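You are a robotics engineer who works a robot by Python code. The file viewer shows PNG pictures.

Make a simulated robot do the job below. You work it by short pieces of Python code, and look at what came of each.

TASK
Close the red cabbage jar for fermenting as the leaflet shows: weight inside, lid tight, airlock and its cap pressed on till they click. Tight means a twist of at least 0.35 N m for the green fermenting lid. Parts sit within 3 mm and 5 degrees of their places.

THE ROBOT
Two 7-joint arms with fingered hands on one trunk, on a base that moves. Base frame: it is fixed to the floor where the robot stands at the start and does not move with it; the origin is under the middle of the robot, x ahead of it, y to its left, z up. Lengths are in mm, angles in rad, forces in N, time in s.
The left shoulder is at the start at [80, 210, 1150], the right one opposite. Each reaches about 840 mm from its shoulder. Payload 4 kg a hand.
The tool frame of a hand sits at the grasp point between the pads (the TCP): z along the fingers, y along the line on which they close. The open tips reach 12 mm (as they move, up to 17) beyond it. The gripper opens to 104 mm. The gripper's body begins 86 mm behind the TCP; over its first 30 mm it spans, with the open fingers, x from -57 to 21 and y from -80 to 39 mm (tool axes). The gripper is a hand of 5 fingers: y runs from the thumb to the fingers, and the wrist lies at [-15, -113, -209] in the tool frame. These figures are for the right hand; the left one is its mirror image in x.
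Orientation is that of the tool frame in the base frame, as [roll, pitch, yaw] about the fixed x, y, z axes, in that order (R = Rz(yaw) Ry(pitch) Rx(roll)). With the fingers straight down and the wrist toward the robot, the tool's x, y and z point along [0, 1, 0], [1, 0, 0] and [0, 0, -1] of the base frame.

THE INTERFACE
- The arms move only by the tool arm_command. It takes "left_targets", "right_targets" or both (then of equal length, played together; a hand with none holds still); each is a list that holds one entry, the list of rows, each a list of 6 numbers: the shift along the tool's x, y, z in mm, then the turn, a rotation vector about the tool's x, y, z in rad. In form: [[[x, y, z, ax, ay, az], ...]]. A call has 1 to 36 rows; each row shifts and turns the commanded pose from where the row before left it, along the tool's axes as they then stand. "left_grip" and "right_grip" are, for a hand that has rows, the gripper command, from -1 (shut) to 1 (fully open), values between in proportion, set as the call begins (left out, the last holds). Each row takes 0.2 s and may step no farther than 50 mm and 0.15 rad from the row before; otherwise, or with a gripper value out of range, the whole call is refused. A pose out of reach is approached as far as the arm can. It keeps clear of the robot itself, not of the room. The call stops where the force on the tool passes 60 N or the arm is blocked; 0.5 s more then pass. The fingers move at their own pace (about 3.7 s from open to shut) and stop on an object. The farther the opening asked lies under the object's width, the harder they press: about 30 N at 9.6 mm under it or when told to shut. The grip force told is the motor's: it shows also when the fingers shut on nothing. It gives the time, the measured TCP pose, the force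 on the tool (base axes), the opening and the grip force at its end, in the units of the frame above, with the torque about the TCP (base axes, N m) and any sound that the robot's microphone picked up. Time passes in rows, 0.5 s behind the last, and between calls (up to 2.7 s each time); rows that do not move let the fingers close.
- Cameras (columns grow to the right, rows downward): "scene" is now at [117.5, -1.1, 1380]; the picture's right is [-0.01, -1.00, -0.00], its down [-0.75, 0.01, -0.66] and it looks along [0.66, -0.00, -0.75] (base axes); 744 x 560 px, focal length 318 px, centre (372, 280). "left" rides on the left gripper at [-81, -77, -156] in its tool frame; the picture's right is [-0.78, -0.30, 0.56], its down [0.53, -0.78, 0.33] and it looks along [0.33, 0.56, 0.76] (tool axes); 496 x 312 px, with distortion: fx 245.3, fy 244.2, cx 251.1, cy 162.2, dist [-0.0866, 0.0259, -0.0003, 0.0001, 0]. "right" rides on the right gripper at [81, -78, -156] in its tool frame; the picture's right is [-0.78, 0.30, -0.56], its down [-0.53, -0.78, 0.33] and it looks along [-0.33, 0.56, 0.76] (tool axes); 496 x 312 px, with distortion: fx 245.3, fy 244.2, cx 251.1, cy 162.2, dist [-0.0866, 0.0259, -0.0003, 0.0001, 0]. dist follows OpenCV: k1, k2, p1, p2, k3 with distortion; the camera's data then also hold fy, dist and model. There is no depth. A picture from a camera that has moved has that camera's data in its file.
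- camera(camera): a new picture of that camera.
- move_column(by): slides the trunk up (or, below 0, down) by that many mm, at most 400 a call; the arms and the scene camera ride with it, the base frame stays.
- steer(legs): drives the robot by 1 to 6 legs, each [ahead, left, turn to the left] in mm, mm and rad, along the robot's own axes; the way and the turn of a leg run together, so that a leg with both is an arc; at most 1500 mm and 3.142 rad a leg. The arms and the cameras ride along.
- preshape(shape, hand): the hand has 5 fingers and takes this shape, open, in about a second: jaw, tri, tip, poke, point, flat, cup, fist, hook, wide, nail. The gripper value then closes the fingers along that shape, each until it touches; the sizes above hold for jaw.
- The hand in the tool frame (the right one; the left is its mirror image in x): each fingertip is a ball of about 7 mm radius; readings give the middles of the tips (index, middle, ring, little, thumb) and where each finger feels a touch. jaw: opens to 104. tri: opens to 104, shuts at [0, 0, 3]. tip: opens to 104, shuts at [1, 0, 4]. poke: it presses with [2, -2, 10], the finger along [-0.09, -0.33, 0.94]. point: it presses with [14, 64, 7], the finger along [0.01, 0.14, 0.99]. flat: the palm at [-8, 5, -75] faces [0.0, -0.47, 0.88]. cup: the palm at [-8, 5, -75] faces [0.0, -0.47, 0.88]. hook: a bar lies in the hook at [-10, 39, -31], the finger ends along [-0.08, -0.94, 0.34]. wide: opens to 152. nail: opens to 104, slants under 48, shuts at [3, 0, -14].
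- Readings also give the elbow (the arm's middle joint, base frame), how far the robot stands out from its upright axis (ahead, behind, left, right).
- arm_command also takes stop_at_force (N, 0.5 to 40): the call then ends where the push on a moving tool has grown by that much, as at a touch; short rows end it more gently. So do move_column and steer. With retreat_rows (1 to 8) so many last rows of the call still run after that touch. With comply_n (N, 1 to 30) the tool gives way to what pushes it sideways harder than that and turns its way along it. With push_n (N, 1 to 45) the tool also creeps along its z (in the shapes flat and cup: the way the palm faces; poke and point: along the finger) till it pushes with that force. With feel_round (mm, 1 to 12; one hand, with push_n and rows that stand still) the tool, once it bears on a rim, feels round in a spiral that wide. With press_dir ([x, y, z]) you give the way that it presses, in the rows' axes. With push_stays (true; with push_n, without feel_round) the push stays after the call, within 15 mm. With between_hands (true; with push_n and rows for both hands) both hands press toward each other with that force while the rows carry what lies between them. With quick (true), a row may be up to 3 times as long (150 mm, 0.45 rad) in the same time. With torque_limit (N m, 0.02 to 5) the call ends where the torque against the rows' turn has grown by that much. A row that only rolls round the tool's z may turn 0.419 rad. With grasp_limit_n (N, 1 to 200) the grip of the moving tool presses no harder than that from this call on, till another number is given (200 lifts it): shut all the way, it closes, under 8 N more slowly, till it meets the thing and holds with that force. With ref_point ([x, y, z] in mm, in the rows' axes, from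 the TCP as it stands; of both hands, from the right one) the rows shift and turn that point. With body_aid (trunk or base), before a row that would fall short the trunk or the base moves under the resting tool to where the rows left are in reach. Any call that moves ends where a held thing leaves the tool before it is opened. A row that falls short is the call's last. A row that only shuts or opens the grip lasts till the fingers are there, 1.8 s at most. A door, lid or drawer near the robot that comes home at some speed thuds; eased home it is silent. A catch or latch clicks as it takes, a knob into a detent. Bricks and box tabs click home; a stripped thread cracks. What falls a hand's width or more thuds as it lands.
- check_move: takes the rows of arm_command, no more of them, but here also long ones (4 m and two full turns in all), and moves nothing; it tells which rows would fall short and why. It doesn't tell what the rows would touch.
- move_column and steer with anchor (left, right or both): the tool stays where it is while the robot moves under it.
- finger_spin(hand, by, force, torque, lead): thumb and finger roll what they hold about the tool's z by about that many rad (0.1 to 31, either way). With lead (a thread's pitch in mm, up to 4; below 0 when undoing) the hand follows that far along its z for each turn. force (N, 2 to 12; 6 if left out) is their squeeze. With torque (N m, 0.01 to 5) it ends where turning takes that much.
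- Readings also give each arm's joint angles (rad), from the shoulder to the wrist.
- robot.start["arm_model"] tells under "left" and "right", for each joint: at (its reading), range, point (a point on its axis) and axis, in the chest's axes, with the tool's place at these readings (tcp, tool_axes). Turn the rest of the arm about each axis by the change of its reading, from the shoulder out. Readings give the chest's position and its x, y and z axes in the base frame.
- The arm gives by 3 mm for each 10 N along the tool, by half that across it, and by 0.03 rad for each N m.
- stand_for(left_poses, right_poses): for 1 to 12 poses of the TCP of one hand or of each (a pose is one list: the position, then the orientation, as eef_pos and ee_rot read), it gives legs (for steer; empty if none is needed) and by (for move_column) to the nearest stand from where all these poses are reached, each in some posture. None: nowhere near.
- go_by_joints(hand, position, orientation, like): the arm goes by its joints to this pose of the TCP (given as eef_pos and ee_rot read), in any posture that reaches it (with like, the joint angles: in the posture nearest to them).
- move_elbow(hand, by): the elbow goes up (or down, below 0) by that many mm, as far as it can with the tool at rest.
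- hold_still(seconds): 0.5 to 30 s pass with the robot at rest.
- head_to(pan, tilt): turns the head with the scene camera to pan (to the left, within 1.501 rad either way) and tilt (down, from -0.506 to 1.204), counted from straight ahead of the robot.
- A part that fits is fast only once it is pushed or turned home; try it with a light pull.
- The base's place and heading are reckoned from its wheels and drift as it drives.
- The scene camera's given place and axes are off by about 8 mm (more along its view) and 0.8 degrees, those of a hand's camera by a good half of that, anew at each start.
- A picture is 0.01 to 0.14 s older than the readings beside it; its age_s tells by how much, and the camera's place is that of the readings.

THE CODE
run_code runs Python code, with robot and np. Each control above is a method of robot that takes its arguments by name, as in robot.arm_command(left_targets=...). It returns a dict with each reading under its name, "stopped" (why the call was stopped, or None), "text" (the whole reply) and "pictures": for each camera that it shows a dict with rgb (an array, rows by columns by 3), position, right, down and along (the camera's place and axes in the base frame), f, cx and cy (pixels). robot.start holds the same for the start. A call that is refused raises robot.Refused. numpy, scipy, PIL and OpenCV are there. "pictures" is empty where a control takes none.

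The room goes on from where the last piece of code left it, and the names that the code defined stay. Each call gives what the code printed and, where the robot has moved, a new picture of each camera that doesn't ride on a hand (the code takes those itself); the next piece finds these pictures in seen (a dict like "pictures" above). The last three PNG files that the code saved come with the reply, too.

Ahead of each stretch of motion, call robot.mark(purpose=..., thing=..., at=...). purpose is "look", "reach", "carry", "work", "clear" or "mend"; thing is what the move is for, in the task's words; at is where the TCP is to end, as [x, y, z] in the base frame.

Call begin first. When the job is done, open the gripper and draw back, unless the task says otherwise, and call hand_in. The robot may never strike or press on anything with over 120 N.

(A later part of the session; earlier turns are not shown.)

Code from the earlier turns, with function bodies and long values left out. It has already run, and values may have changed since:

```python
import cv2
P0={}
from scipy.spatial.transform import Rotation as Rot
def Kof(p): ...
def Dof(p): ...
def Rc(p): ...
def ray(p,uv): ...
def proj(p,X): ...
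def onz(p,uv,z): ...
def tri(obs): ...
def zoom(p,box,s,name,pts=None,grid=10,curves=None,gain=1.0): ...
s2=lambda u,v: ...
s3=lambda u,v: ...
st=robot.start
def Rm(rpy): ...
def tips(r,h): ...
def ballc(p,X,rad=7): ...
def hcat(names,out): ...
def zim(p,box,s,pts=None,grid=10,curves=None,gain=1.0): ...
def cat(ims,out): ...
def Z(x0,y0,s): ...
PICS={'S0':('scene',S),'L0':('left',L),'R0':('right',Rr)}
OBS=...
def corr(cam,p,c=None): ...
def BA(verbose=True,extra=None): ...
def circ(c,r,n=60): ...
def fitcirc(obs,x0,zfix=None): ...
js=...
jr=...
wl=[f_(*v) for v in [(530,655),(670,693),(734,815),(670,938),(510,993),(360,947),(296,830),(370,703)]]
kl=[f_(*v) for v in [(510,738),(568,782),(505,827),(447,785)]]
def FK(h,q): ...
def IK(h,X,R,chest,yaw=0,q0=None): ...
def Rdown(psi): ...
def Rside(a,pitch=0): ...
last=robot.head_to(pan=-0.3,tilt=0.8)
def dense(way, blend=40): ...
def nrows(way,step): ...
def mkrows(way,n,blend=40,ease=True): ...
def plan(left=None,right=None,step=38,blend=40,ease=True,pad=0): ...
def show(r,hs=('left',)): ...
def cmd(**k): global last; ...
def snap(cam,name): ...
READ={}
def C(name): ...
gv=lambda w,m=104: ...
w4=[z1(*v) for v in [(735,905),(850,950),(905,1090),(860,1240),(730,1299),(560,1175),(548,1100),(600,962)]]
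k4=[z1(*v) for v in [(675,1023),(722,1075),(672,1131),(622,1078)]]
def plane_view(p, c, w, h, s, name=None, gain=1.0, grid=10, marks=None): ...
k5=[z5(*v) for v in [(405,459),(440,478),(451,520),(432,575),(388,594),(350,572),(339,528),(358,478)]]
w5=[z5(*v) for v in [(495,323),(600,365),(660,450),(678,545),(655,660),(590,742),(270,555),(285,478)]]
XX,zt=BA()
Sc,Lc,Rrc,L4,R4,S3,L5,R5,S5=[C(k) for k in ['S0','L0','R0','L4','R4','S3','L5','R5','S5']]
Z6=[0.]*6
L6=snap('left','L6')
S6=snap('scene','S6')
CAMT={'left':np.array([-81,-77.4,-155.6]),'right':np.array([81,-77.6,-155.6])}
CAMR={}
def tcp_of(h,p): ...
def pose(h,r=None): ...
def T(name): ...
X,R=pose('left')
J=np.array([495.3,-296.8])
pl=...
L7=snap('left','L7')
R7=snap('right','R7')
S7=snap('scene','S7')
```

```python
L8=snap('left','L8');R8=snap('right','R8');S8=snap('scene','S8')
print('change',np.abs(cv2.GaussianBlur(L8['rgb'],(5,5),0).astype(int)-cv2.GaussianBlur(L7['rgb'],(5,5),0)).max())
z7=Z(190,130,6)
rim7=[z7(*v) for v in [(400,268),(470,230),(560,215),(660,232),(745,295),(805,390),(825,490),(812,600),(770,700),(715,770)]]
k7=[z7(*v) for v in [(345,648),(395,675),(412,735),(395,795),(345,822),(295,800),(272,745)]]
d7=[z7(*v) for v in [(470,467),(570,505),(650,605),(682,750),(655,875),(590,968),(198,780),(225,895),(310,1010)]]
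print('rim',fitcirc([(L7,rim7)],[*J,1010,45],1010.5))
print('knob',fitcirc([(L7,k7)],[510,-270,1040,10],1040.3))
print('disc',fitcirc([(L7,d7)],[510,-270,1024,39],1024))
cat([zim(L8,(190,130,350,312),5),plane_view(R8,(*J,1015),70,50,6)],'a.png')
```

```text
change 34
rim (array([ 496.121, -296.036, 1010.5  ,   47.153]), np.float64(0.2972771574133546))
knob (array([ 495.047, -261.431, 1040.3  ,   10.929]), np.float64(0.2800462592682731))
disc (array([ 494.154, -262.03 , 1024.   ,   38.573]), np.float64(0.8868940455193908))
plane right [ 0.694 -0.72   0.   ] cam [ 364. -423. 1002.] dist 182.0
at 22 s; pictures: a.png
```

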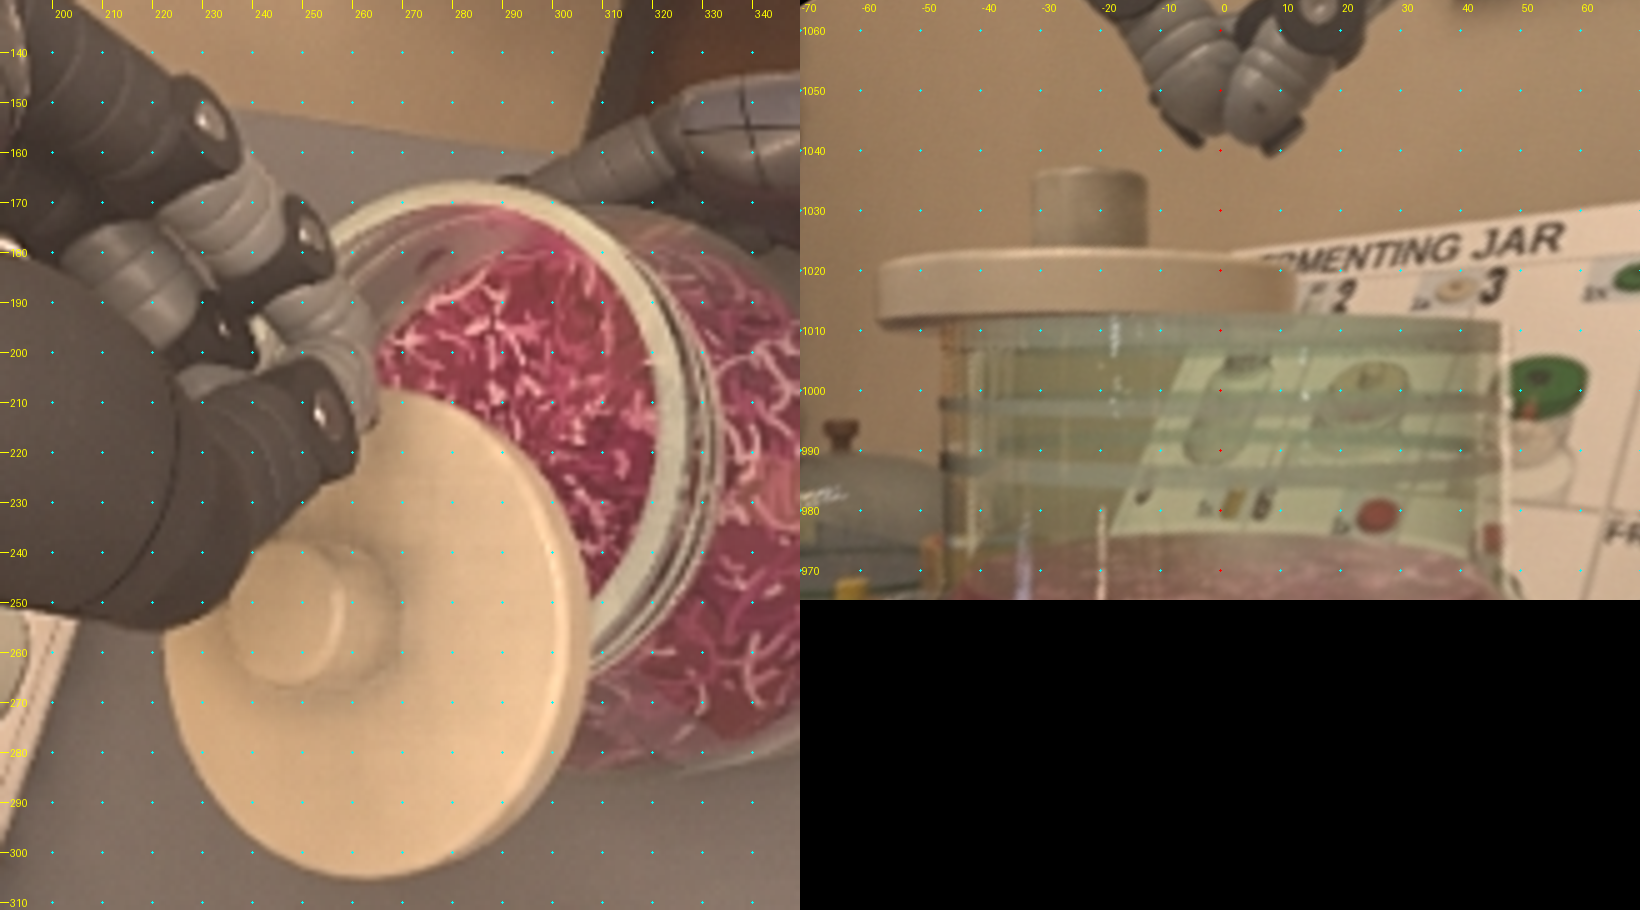

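```python
X,R=pose('left');Rj=Rdown(-50);Wp=np.array([494.6,-261.9])
robot.mark(purpose='mend',thing='weight',at=[494.6,-261.9,1037])
cmd(**plan(left=[((X[0],X[1],1062),Rj),((*Wp,1062),Rj),((*Wp,1037),Rj)],step=8,blend=10,pad=2),left_grip=gv(36),grasp_limit_n=8)
L9=snap('left','L9');R9=snap('right','R9');print(T('L9')[0])
cat([zim(L9,(190,130,350,290),6,curves=[proj(L9,circ((*Wp,1040.3),10.5)),proj(L9,circ((*Wp,1024),38.7))]),plane_view(R9,(*Wp,1025),60,50,6)],'a.png')
```

```text
left {'eef_pos': [493.8, -261.4, 1036.8], 'ee_rot': [-3.14, 0.001, 0.699], 'ft_force': [0.6, 0.3, -0.3], 'mean force': [-0.05, 0.02, -0.06], 'torque': [-0.01, 0.05, -0.02], 'opening': 36.2, 'finger_force': 0.1, 'shape': 'tri', 'fingertips': [[-9.3, 25.4, 4.2], [8.9, 24.9, 4.2], [24.7, -7.0, -56.3], [35.4, -9.2, -62.0], [0.2, -25.9, 3.2]], 'joint angles': [-0.281, 1.649, -1.309, 1.072, 1.215, -1.26, 0.49], 'elbow': [385.6, 125.6, 1168.3]}
{'stopped': None, 't': 25.9, "left joints allow a turn about the tool's z of": [1.222, -1.396], 'trunk travel left (down, up)': [-525.0, 315.0], 'robot x, y, heading': [15.5, -20.4, -0.001], 'chest position': [17.3, -23.4, 1148.6], 'stops so far': 1}
[ 492.866 -261.47  1038.324]
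plane right [ 0.778 -0.629  0.   ] cam [ 364. -423. 1002.] dist 207.0
at 26 s; pictures: scene, a.png
```

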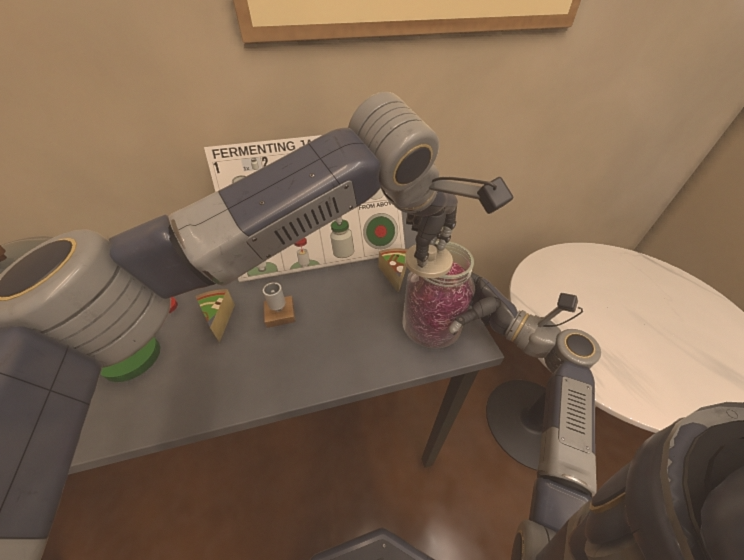

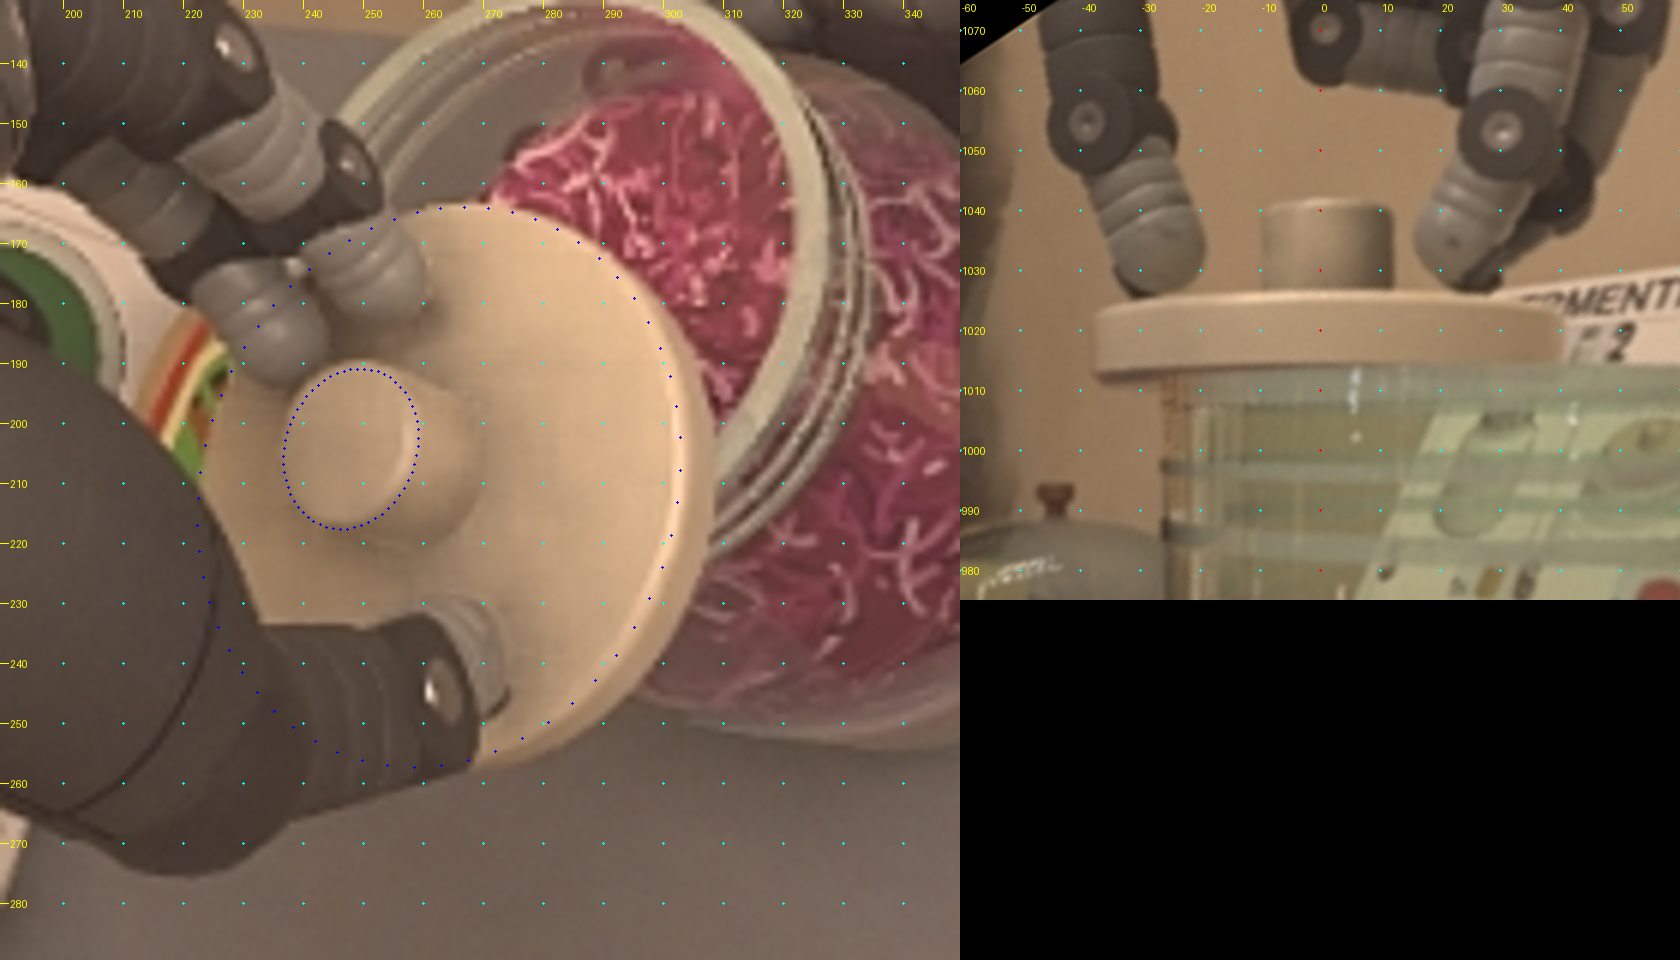

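```python
cmd(left_targets=[[[0.6,1,0,0,0,0]]*2+[Z6]*6],left_grip=-1,grasp_limit_n=7)
L10=snap('left','L10');R10=snap('right','R10');print(T('L10')[0])
cat([zim(L10,(190,130,350,290),6,curves=[proj(L10,circ((*Wp,1040.3),10.5)),proj(L10,circ((*Wp,1024),38.7))]),plane_view(R10,(*Wp,1025),60,50,6)],'a.png')
```

```text
left {'eef_pos': [496.5, -262.5, 1037.3], 'ee_rot': [-3.14, 0.001, 0.699], 'ft_force': [0.4, 0.0, 0.9], 'mean force': [0.0, -0.17, 0.23], 'torque': [-0.02, 0.02, 0.04], 'opening': 14.4, 'finger_force': 5.8, 'shape': 'tri', 'fingertips': [[-9.0, 11.8, 4.3], [8.9, 13.1, 2.9], [24.7, -6.9, -61.9], [36.0, -6.4, -67.3], [0.2, -17.7, 3.1]], 'touch': [[-5.7, 7.6, 5.2], [5.3, 8.4, 3.3], None, None, [-1.0, -12.2, 2.9]], 'joint angles': [-0.286, 1.649, -1.307, 1.058, 1.216, -1.257, 0.482], 'elbow': [386.2, 121.3, 1165.3]}
{'stopped': None, 't': 27.9, "left joints allow a turn about the tool's z of": [1.222, -1.396], 'trunk travel left (down, up)': [-525.0, 315.0], 'robot x, y, heading': [15.5, -20.4, -0.001], 'chest position': [17.3, -23.5, 1148.6], 'stops so far': 1}
[ 496.301 -263.254 1037.11 ]
plane right [ 0.778 -0.629  0.   ] cam [ 364. -423. 1002.] dist 207.0
at 28 s; pictures: scene, a.png
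```

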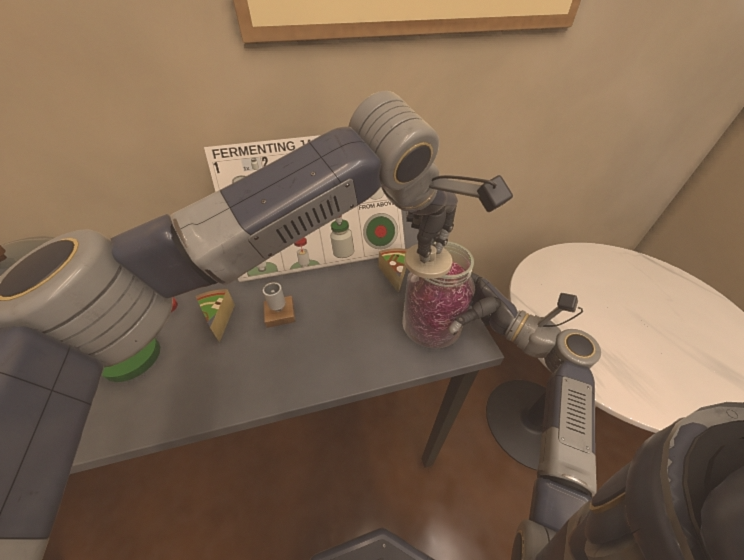

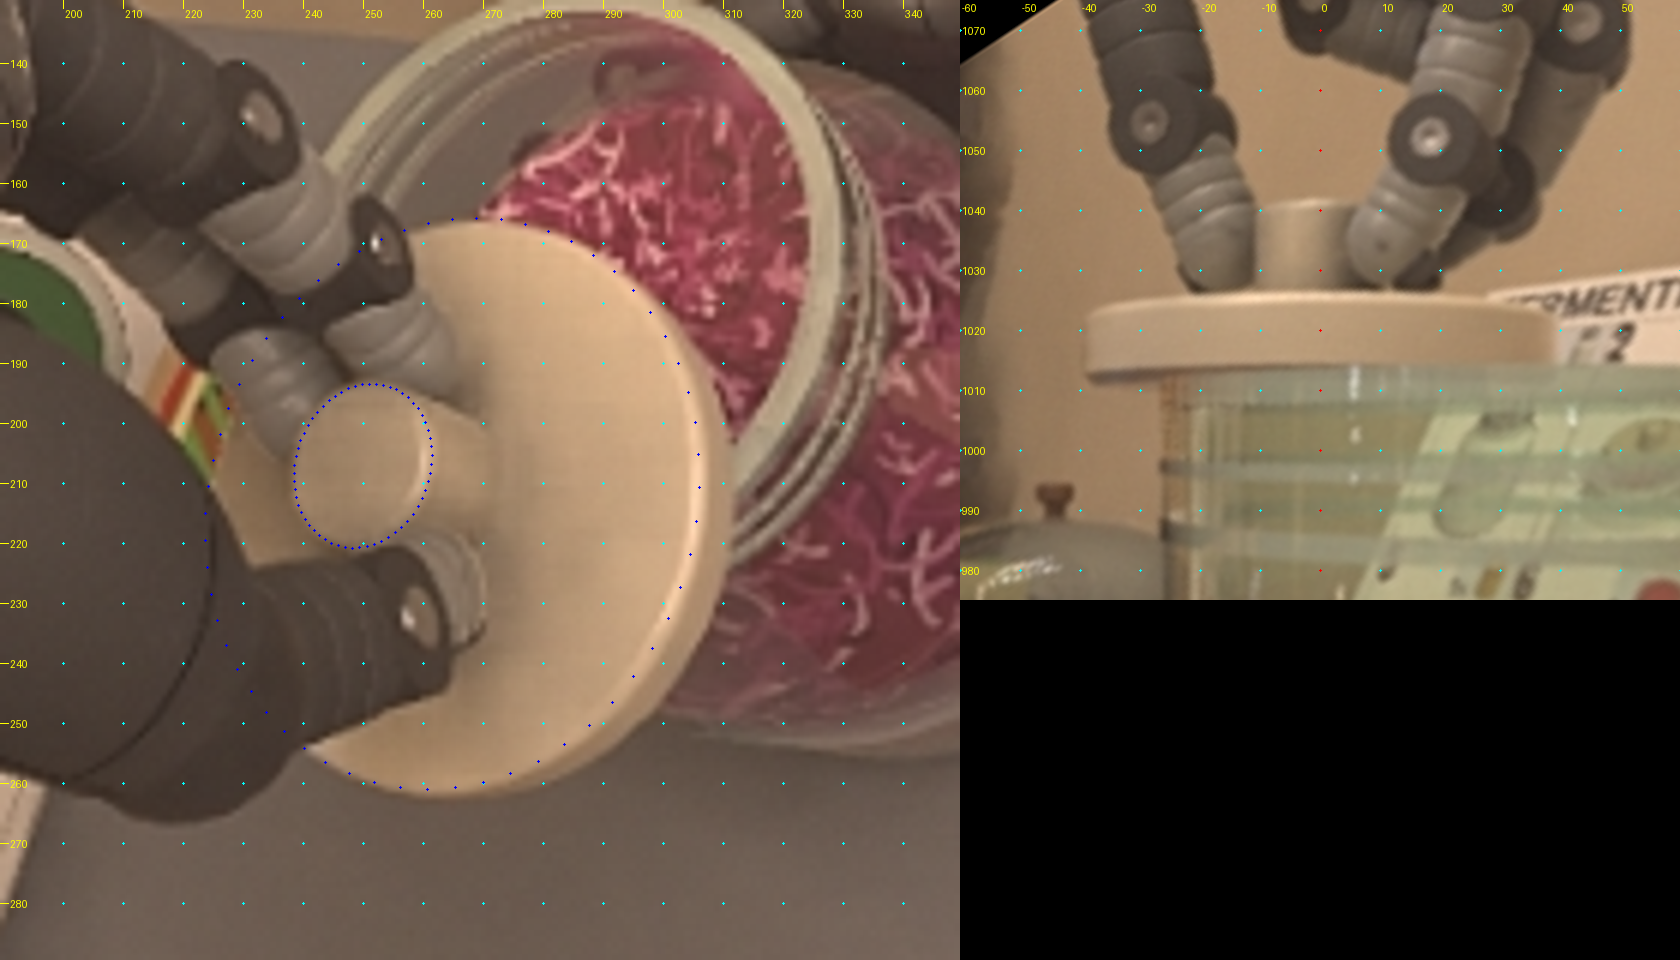

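```python
X,R=pose('left')
robot.mark(purpose='carry',thing='weight',at=[497.5,-297.7,997])
cmd(**plan(left=[(X+[0,0,7],R),(X+[1.3,-34.5,5],R)],step=9,blend=6,pad=2))
L11=snap('left','L11');R11=snap('right','R11');S11=snap('scene','S11');print(T('L11')[0])
J=np.array([495.8,-296.4])
cat([zim(L11,(190,130,350,290),5,curves=[proj(L11,circ((*J,1010.5),47)),proj(L11,circ((*J,1029),38.7))]),plane_view(R11,(*J,1015),55,50,5),plane_view(S11,(*J,1015),55,60,5)],'a.png')
```

```text
left {'eef_pos': [498.4, -296.6, 1042.6], 'ee_rot': [-3.14, 0.001, 0.699], 'ft_force': [0.8, -0.2, -2.1], 'mean force': [-0.04, -0.03, -2.13], 'torque': [0.0, 0.0, 0.02], 'opening': 13.7, 'finger_force': 6.8, 'shape': 'tri', 'fingertips': [[-10.0, 12.2, 5.3], [9.4, 13.0, 4.0], [25.2, -5.0, -65.5], [37.3, -4.8, -70.7], [0.2, -17.7, 3.1]], 'touch': [[-5.1, 8.2, 4.4], [5.3, 7.3, 3.7], None, None, [0.0, -9.4, 2.7]], 'joint angles': [-0.415, 1.665, -1.3, 0.887, 1.204, -1.246, 0.436], 'elbow': [374.7, 87.1, 1170.8]}
{'stopped': None, 't': 29.8, "left joints allow a turn about the tool's z of": [0.873, -1.047], 'trunk travel left (down, up)': [-525.0, 315.0], 'robot x, y, heading': [15.5, -20.4, -0.001], 'chest position': [17.4, -23.7, 1148.6], 'stops so far': 1}
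[ 498.548 -297.427 1042.066]
plane right [ 0.696 -0.718  0.   ] cam [ 365. -423. 1002.] dist 182.0
plane right [-0.568 -0.823  0.   ] cam [ 147.  -56. 1371.] dist 423.0
at 30 s; pictures: scene, a.png
```

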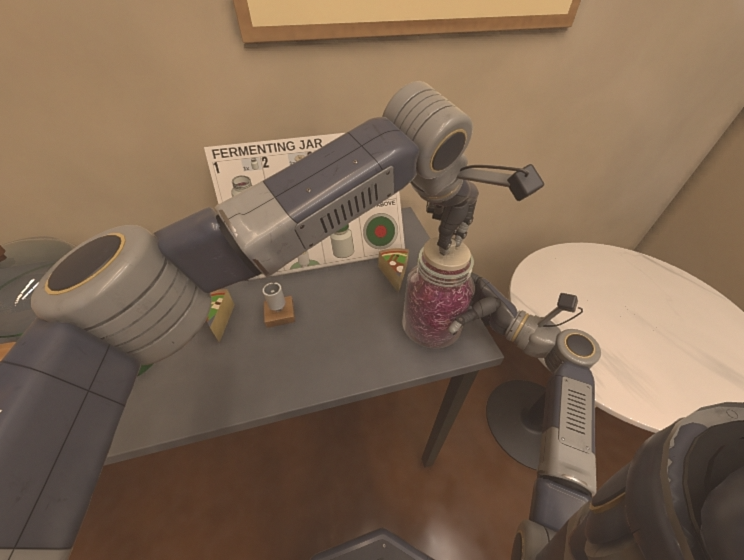

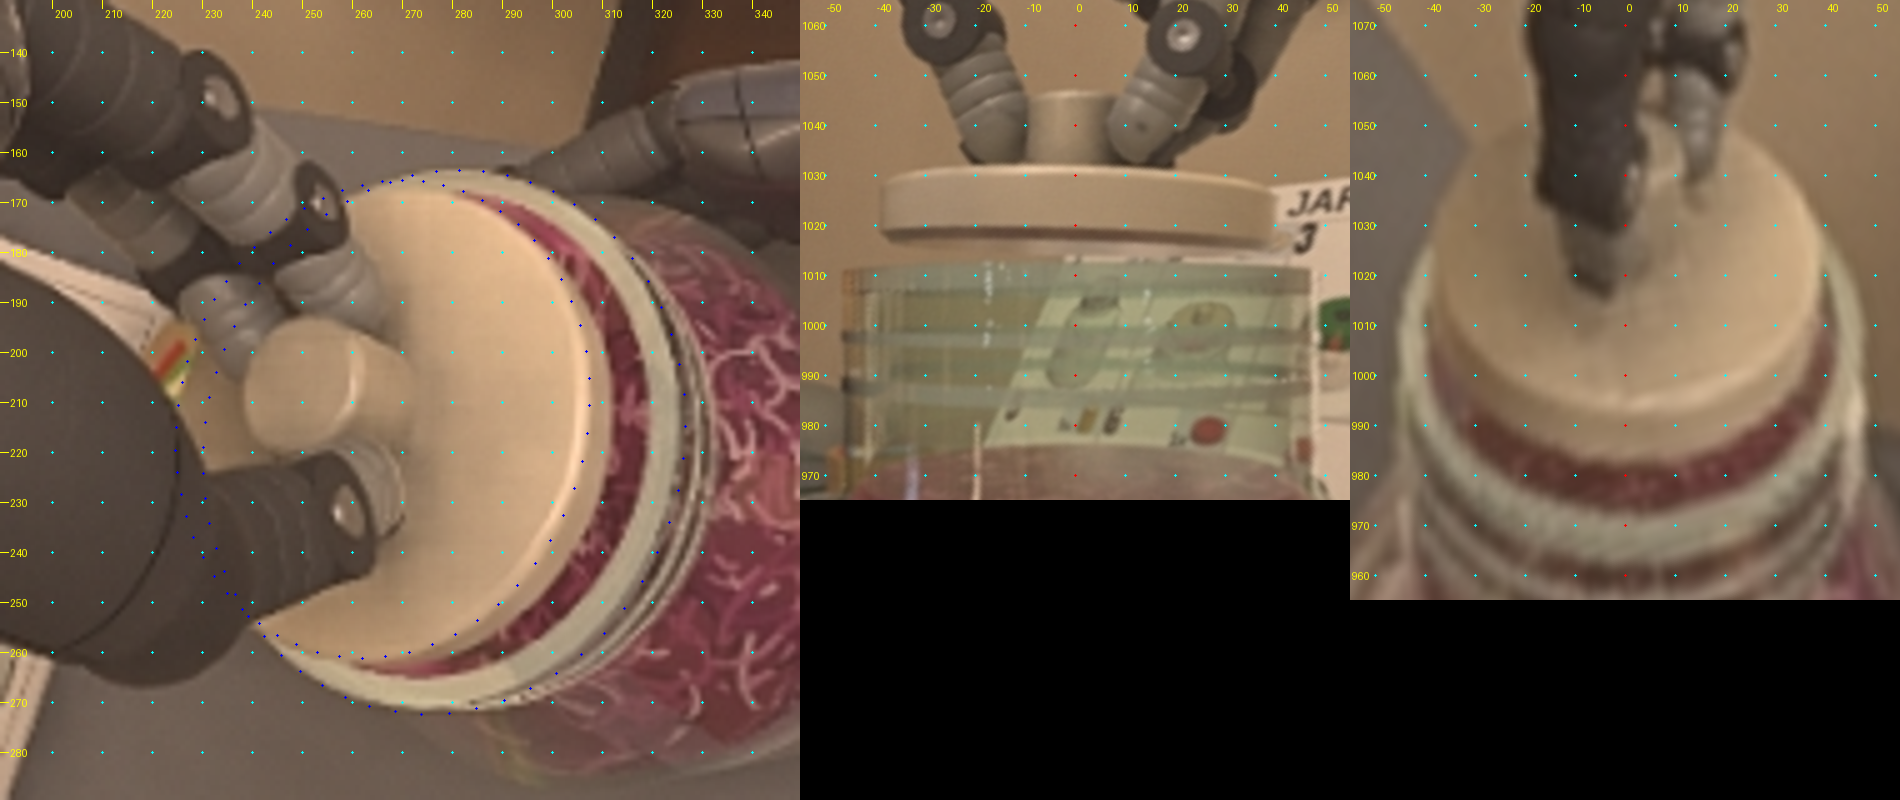

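```python
def vrows(dv,n,h='left'):
    X,R=pose(h);return [list(map(float,np.r_[R.T@np.array(dv,float)/n,0,0,0]))]*n
cmd(left_targets=[vrows([0,0,-40],8)+vrows([0,0,-9],5)+[Z6]*2],stop_at_force=2.5)
L12=snap('left','L12');R12=snap('right','R12');print(T('L12')[0])
cat([zim(L12,(170,110,350,290),4),plane_view(R12,(*J,1000),55,50,7)],'a.png')
```

```text
left {'eef_pos': [496.2, -297.7, 997.7], 'ee_rot': [-3.14, 0.001, 0.699], 'ft_force': [-0.9, -0.6, -0.3], 'torque': [0.0, 0.0, 0.03], 'opening': 12.9, 'finger_force': 7.3, 'shape': 'tri', 'fingertips': [[-10.0, 12.2, 5.3], [9.6, 11.2, 2.8], [25.2, -5.0, -65.5], [37.3, -4.8, -70.7], [0.0, -16.9, 3.4]], 'touch': [[-5.7, 8.3, 5.3], [7.1, 8.2, 2.8], None, None, [-0.5, -10.7, 2.5]], 'joint angles': [-0.396, 1.578, -1.335, 0.932, 1.152, -1.178, 0.471], 'elbow': [378.8, 90.2, 1147.1]}
{'stopped': "stopped in row 13 (left hand): the force on the tool changed by as much as was asked; the commanded pose now lies on the row's line, as far along as the tool got", 't': 32.9, "left joints allow a turn about the tool's z of": [1.047, -1.222], 'trunk travel left (down, up)': [-525.0, 315.0], 'robot x, y, heading': [15.5, -20.3, -0.001], 'chest position': [16.9, -22.9, 1150.0], 'stops so far': 1, 'stopped in row 13 (left hand)': "the force on the tool changed by as much as was asked; the commanded pose now lies on the row's line, as far along as the tool got"}
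[ 497.836 -297.023  997.338]
plane right [ 0.698 -0.716  0.   ] cam [ 365. -424. 1002.] dist 183.0
at 33 s; pictures: scene, a.png
```

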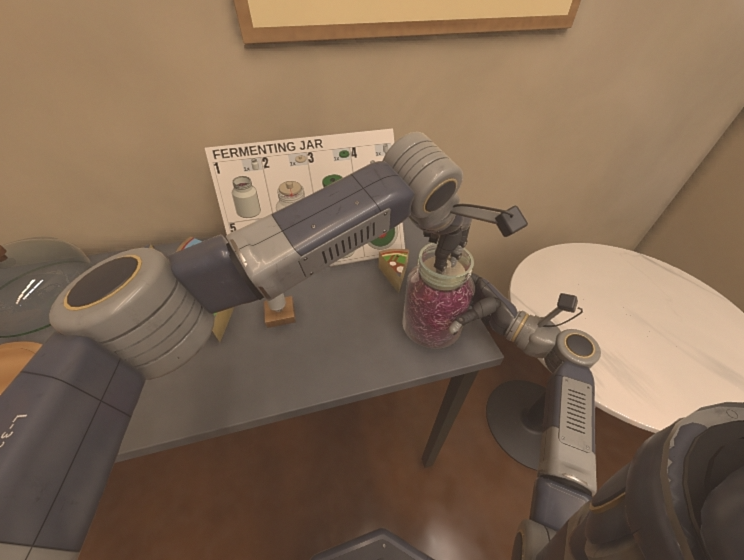

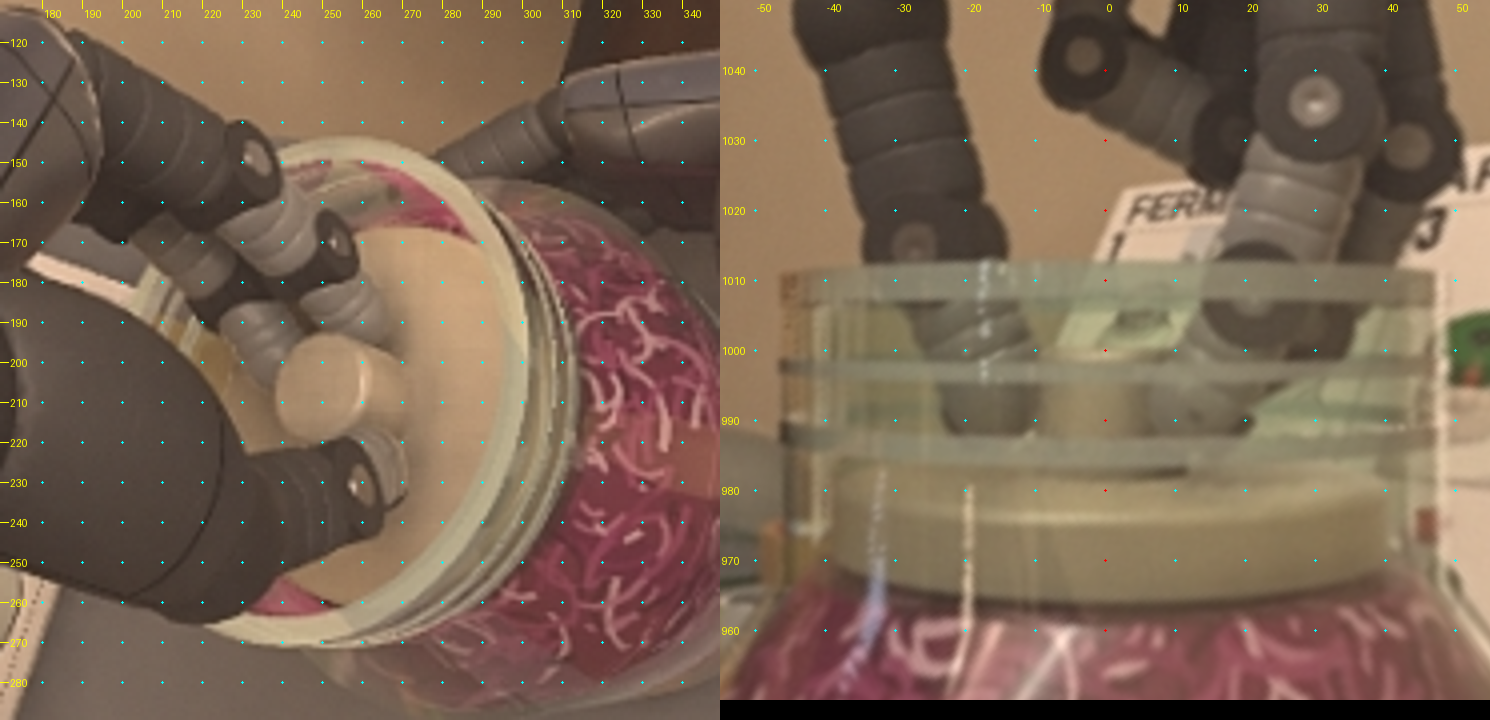

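```python
X,R=pose('left');LID=np.array([603.8,297.6])
robot.mark(purpose='clear',thing='weight',at=[X[0],X[1],1070])
cmd(left_targets=[[Z6]*3],left_grip=gv(23))
print(last['left_opening'],last.get('left_touch'))
assert last['left_opening']>20 and last['left_finger_force']<1.5
RL=Rdown(0);LG=np.r_[LID,0]-4*RL[:,0]
pl=plan(left=[((X[0],X[1],1085),R),((560,0,1060),Rdown(-25)),((LG[0],LG[1],905),RL)],blend=35)
print(robot.check_move(**pl)['text'])
robot.mark(purpose='reach',thing='green fermenting lid',at=[LG[0],LG[1],832])
cmd(**pl)
last=robot.preshape(shape='wide',hand='left');show(last)
L13=snap('left','L13');R13=snap('right','R13');S13=snap('scene','S13');print(T('L13')[0])
cat([zim(L13,(0,0,496,312),3,grid=20,curves=[proj(L13,circ((*LID,837),52))],pts=proj(L13,list(XX.values())))],'a.png')
cat([plane_view(R13,(*J,1000),55,50,6),plane_view(S13,(*J,1000),55,60,6)],'b.png')
```

```text
left {'eef_pos': [495.2, -296.6, 998.4], 'ee_rot': [3.139, 0.002, 0.697], 'ft_force': [-5.0, 2.7, 1.2], 'mean force': [-2.24, 2.04, 0.19], 'torque': [-0.11, -0.1, -0.02], 'opening': 20.4, 'finger_force': 0.0, 'shape': 'tri', 'fingertips': [[-10.1, 17.4, 5.2], [9.1, 15.8, 2.8], [25.2, -5.0, -65.5], [37.3, -4.8, -70.7], [-1.1, -20.9, 2.7]], 'touch': [None, [12.1, 41.9, -11.0], None, None, None], 'joint angles': [-0.393, 1.578, -1.335, 0.941, 1.148, -1.178, 0.48], 'elbow': [377.2, 93.1, 1148.5]}
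{'stopped': None, 't': 34.8, "left joints allow a turn about the tool's z of": [1.047, -1.222], 'trunk travel left (down, up)': [-525.0, 315.0], 'robot x, y, heading': [15.5, -20.3, -0.001], 'chest position': [15.4, -21.5, 1151.2], 'stops so far': 1}
20.4 [None, [12.1, 41.9, -11.0], None, None, None]
every row is in reach
left fingertips at the last pose, as now bent (base frame): [[622.0, 283.0, 900.0], [621.0, 302.0, 902.0], [600.0, 318.0, 971.0], [600.0, 330.0, 976.0], [584.0, 292.0, 902.0]]
left {'eef_pos': [605.5, 293.3, 905.0], 'ee_rot': [-3.135, -0.002, 1.569], 'ft_force': [1.0, -0.3, 0.3], 'torque': [0.02, -0.03, 0.02], 'opening': 23.0, 'finger_force': 0.1, 'shape': 'tri', 'fingertips': [[-10.0, 19.5, 4.3], [7.5, 17.7, 3.9], [25.1, -6.7, -55.6], [36.0, -7.8, -61.2], [-1.4, -19.6, 3.4]], 'joint angles': [1.019, 1.274, -1.361, 1.485, 0.991, -1.155, 0.436], 'elbow': [224.8, 442.1, 1057.7]}
{'stopped': None, 't': 41.3, "left joints allow a turn about the tool's z of": [1.92, -2.443], 'trunk travel left (down, up)': [-525.0, 315.0], 'robot x, y, heading': [15.5, -20.4, -0.001], 'chest position': [16.9, -22.0, 1149.8], 'stops so far': 1}
left {'eef_pos': [605.5, 293.2, 905.0], 'ee_rot': [-3.135, -0.002, 1.569], 'ft_force': [-0.1, 0.6, -0.4], 'torque': [0.01, -0.01, -0.01], 'opening': 151.4, 'finger_force': 0.2, 'shape': 'wide', 'fingertips': [[-6.1, 80.9, -14.0], [11.2, 81.3, -12.1], [27.1, 75.1, -12.0], [46.9, 69.1, -29.1], [1.3, -82.4, -14.0]], 'joint angles': [1.019, 1.274, -1.361, 1.484, 0.993, -1.155, 0.435], 'elbow': [224.8, 442.1, 1057.7]}
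{'stopped': None, 't': 42.2, 'trunk travel left (down, up)': [-525.0, 315.0], 'robot x, y, heading': [15.5, -20.4, -0.001], 'chest position': [17.0, -22.1, 1149.8], 'stops so far': 1}
[604.658 293.749 905.453]
plane right [ 0.698 -0.716  0.   ] cam [ 365. -424. 1001.] dist 183.0
plane right [-0.572 -0.82   0.   ] cam [ 148.  -54. 1372.] dist 424.0
at 42 s; pictures: scene, a.png, b.png
```

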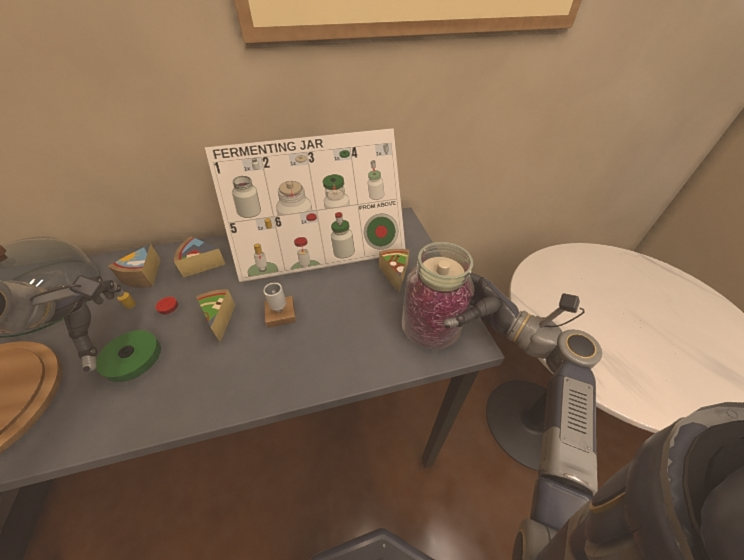

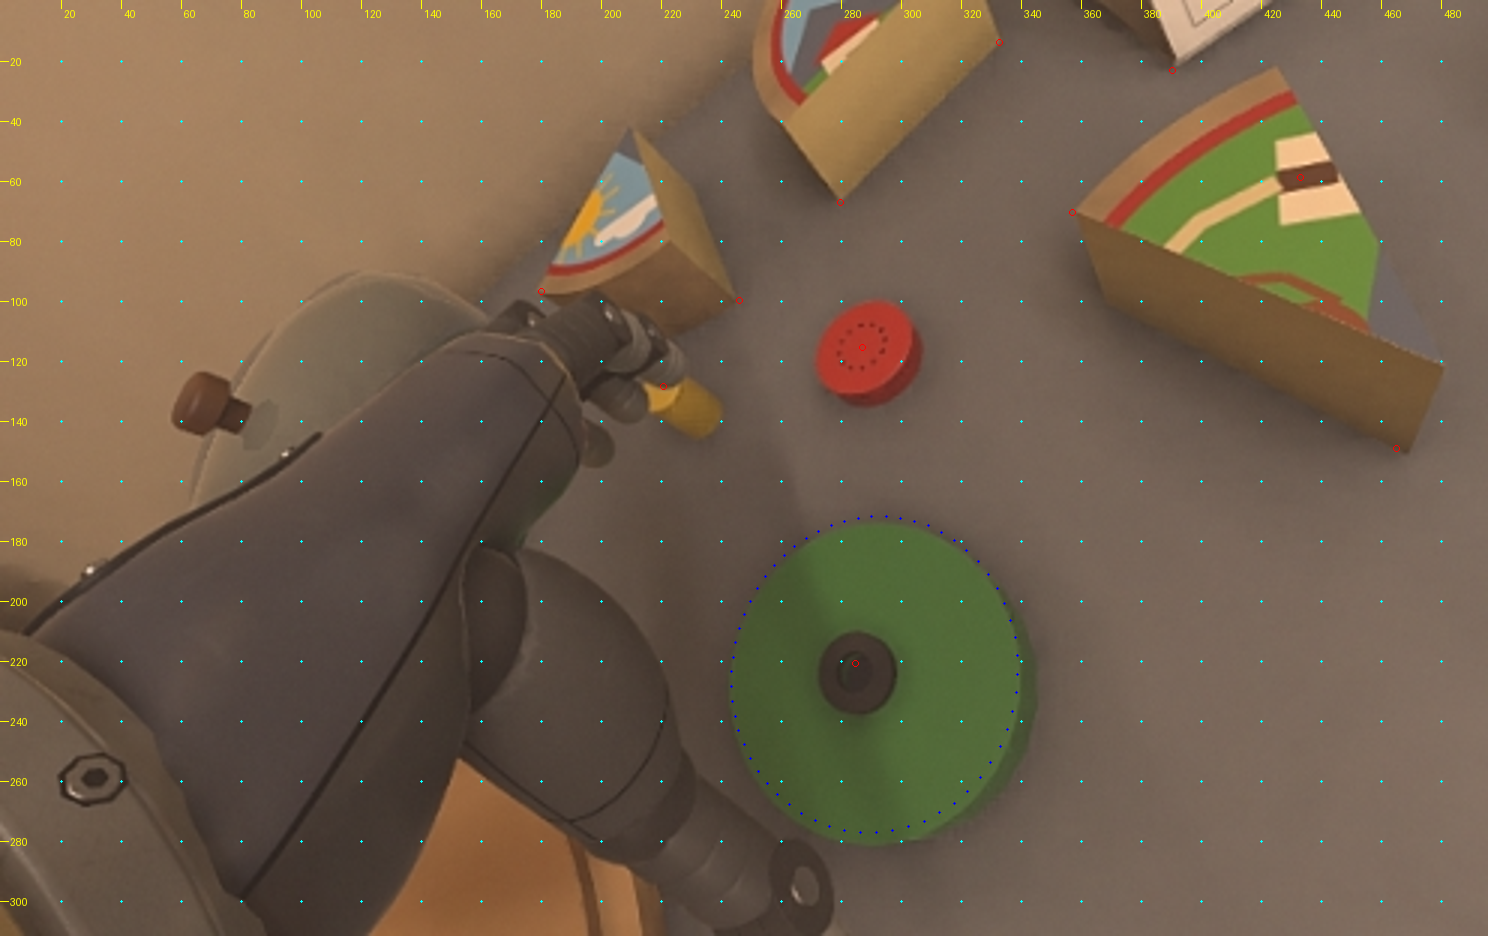

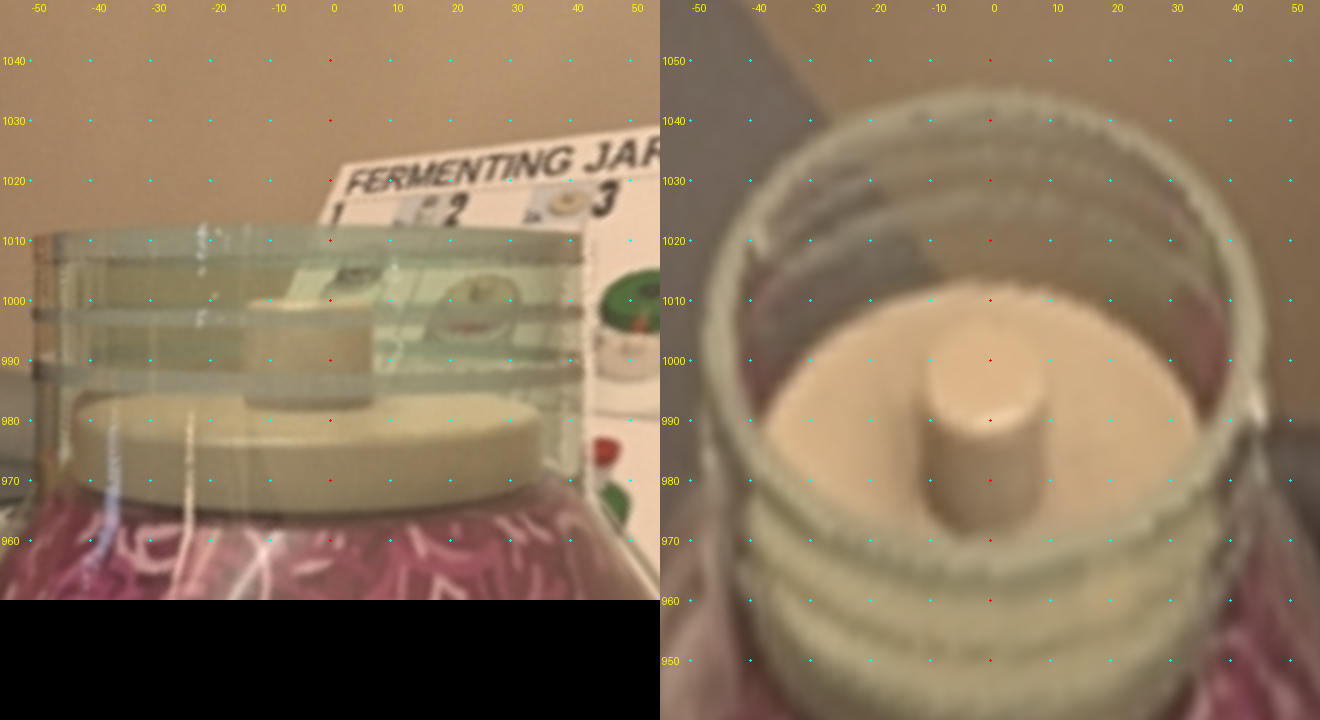

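```python
show(last,['right']);show(READ['L12'],['right'])
cat([zim(L13,(230,160,360,295),7,curves=[proj(L13,circ((*LID,837),52))],gain=1.4),zim(L13,(200,85,320,160),8,gain=1.2)],'a.png')
cat([plane_view(R13,(*J,950),80,70,5),plane_view(R12,(*J,950),80,70,5)],'b.png')
```

```text
right {'eef_pos': [495.4, -303.8, 916.5], 'ee_rot': [0.089, -1.565, -2.011], 'ft_force': [4.4, -6.3, -0.1], 'torque': [0.01, -0.12, -0.06], 'opening': 111.6, 'finger_force': 25.5, 'shape': 'wide', 'fingertips': [[6.4, 60.9, 0.4], [-11.3, 62.0, 2.9], [-27.1, 62.0, -1.5], [-42.6, 57.9, -19.7], [0.9, -69.7, -3.3]], 'touch': [[7.0, 56.8, -5.0], [-10.8, 58.4, 3.5], [-27.4, 57.3, -0.4], None, [0.5, -62.6, -8.6]], 'joint angles': [1.34, 0.168, -0.621, 1.536, 1.648, -1.29, 0.106], 'elbow': [86.5, -267.1, 850.9]}
{'stopped': None, 't': 42.2, 'trunk travel left (down, up)': [-525.0, 315.0], 'robot x, y, heading': [15.5, -20.4, -0.001], 'chest position': [17.0, -22.1, 1149.8], 'stops so far': 1}
right {'eef_pos': [495.3, -301.4, 916.8], 'ee_rot': [-0.002, -1.565, -1.915], 'ft_force': [0.1, -2.7, -1.0], 'torque': [-0.07, -0.11, 0.08], 'opening': 134.9, 'finger_force': 5.0, 'shape': 'wide', 'fingertips': [[5.8, 67.4, -3.5], [-10.7, 67.0, -0.5], [-26.3, 67.1, -3.6], [-42.8, 64.2, -24.0], [1.4, -82.2, -13.8]], 'touch': [[6.3, 60.7, -7.0], [-11.3, 60.8, 0.0], [-27.5, 60.5, -2.9], [-45.6, 45.4, -36.2], [-1.8, -50.7, -31.4]], 'joint angles': [1.337, 0.166, -0.621, 1.541, 1.642, -1.292, 0.108], 'elbow': [89.8, -265.3, 852.4]}
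{'stopped': "stopped in row 13 (left hand): the force on the tool changed by as much as was asked; the commanded pose now lies on the row's line, as far along as the tool got", 't': 32.9, "left joints allow a turn about the tool's z of": [1.047, -1.222], 'trunk travel left (down, up)': [-525.0, 315.0], 'robot x, y, heading': [15.5, -20.3, -0.001], 'chest position': [16.9, -22.9, 1150.0], 'stops so far': 1, 'stopped in row 13 (left hand)': "the force on the tool changed by as much as was asked; the commanded pose now lies on the row's line, as far along as the tool got"}
plane right [ 0.698 -0.716  0.   ] cam [ 365. -424. 1001.] dist 183.0
plane right [ 0.698 -0.716  0.   ] cam [ 365. -424. 1002.] dist 183.0
at 42 s; pictures: a.png, b.png
```

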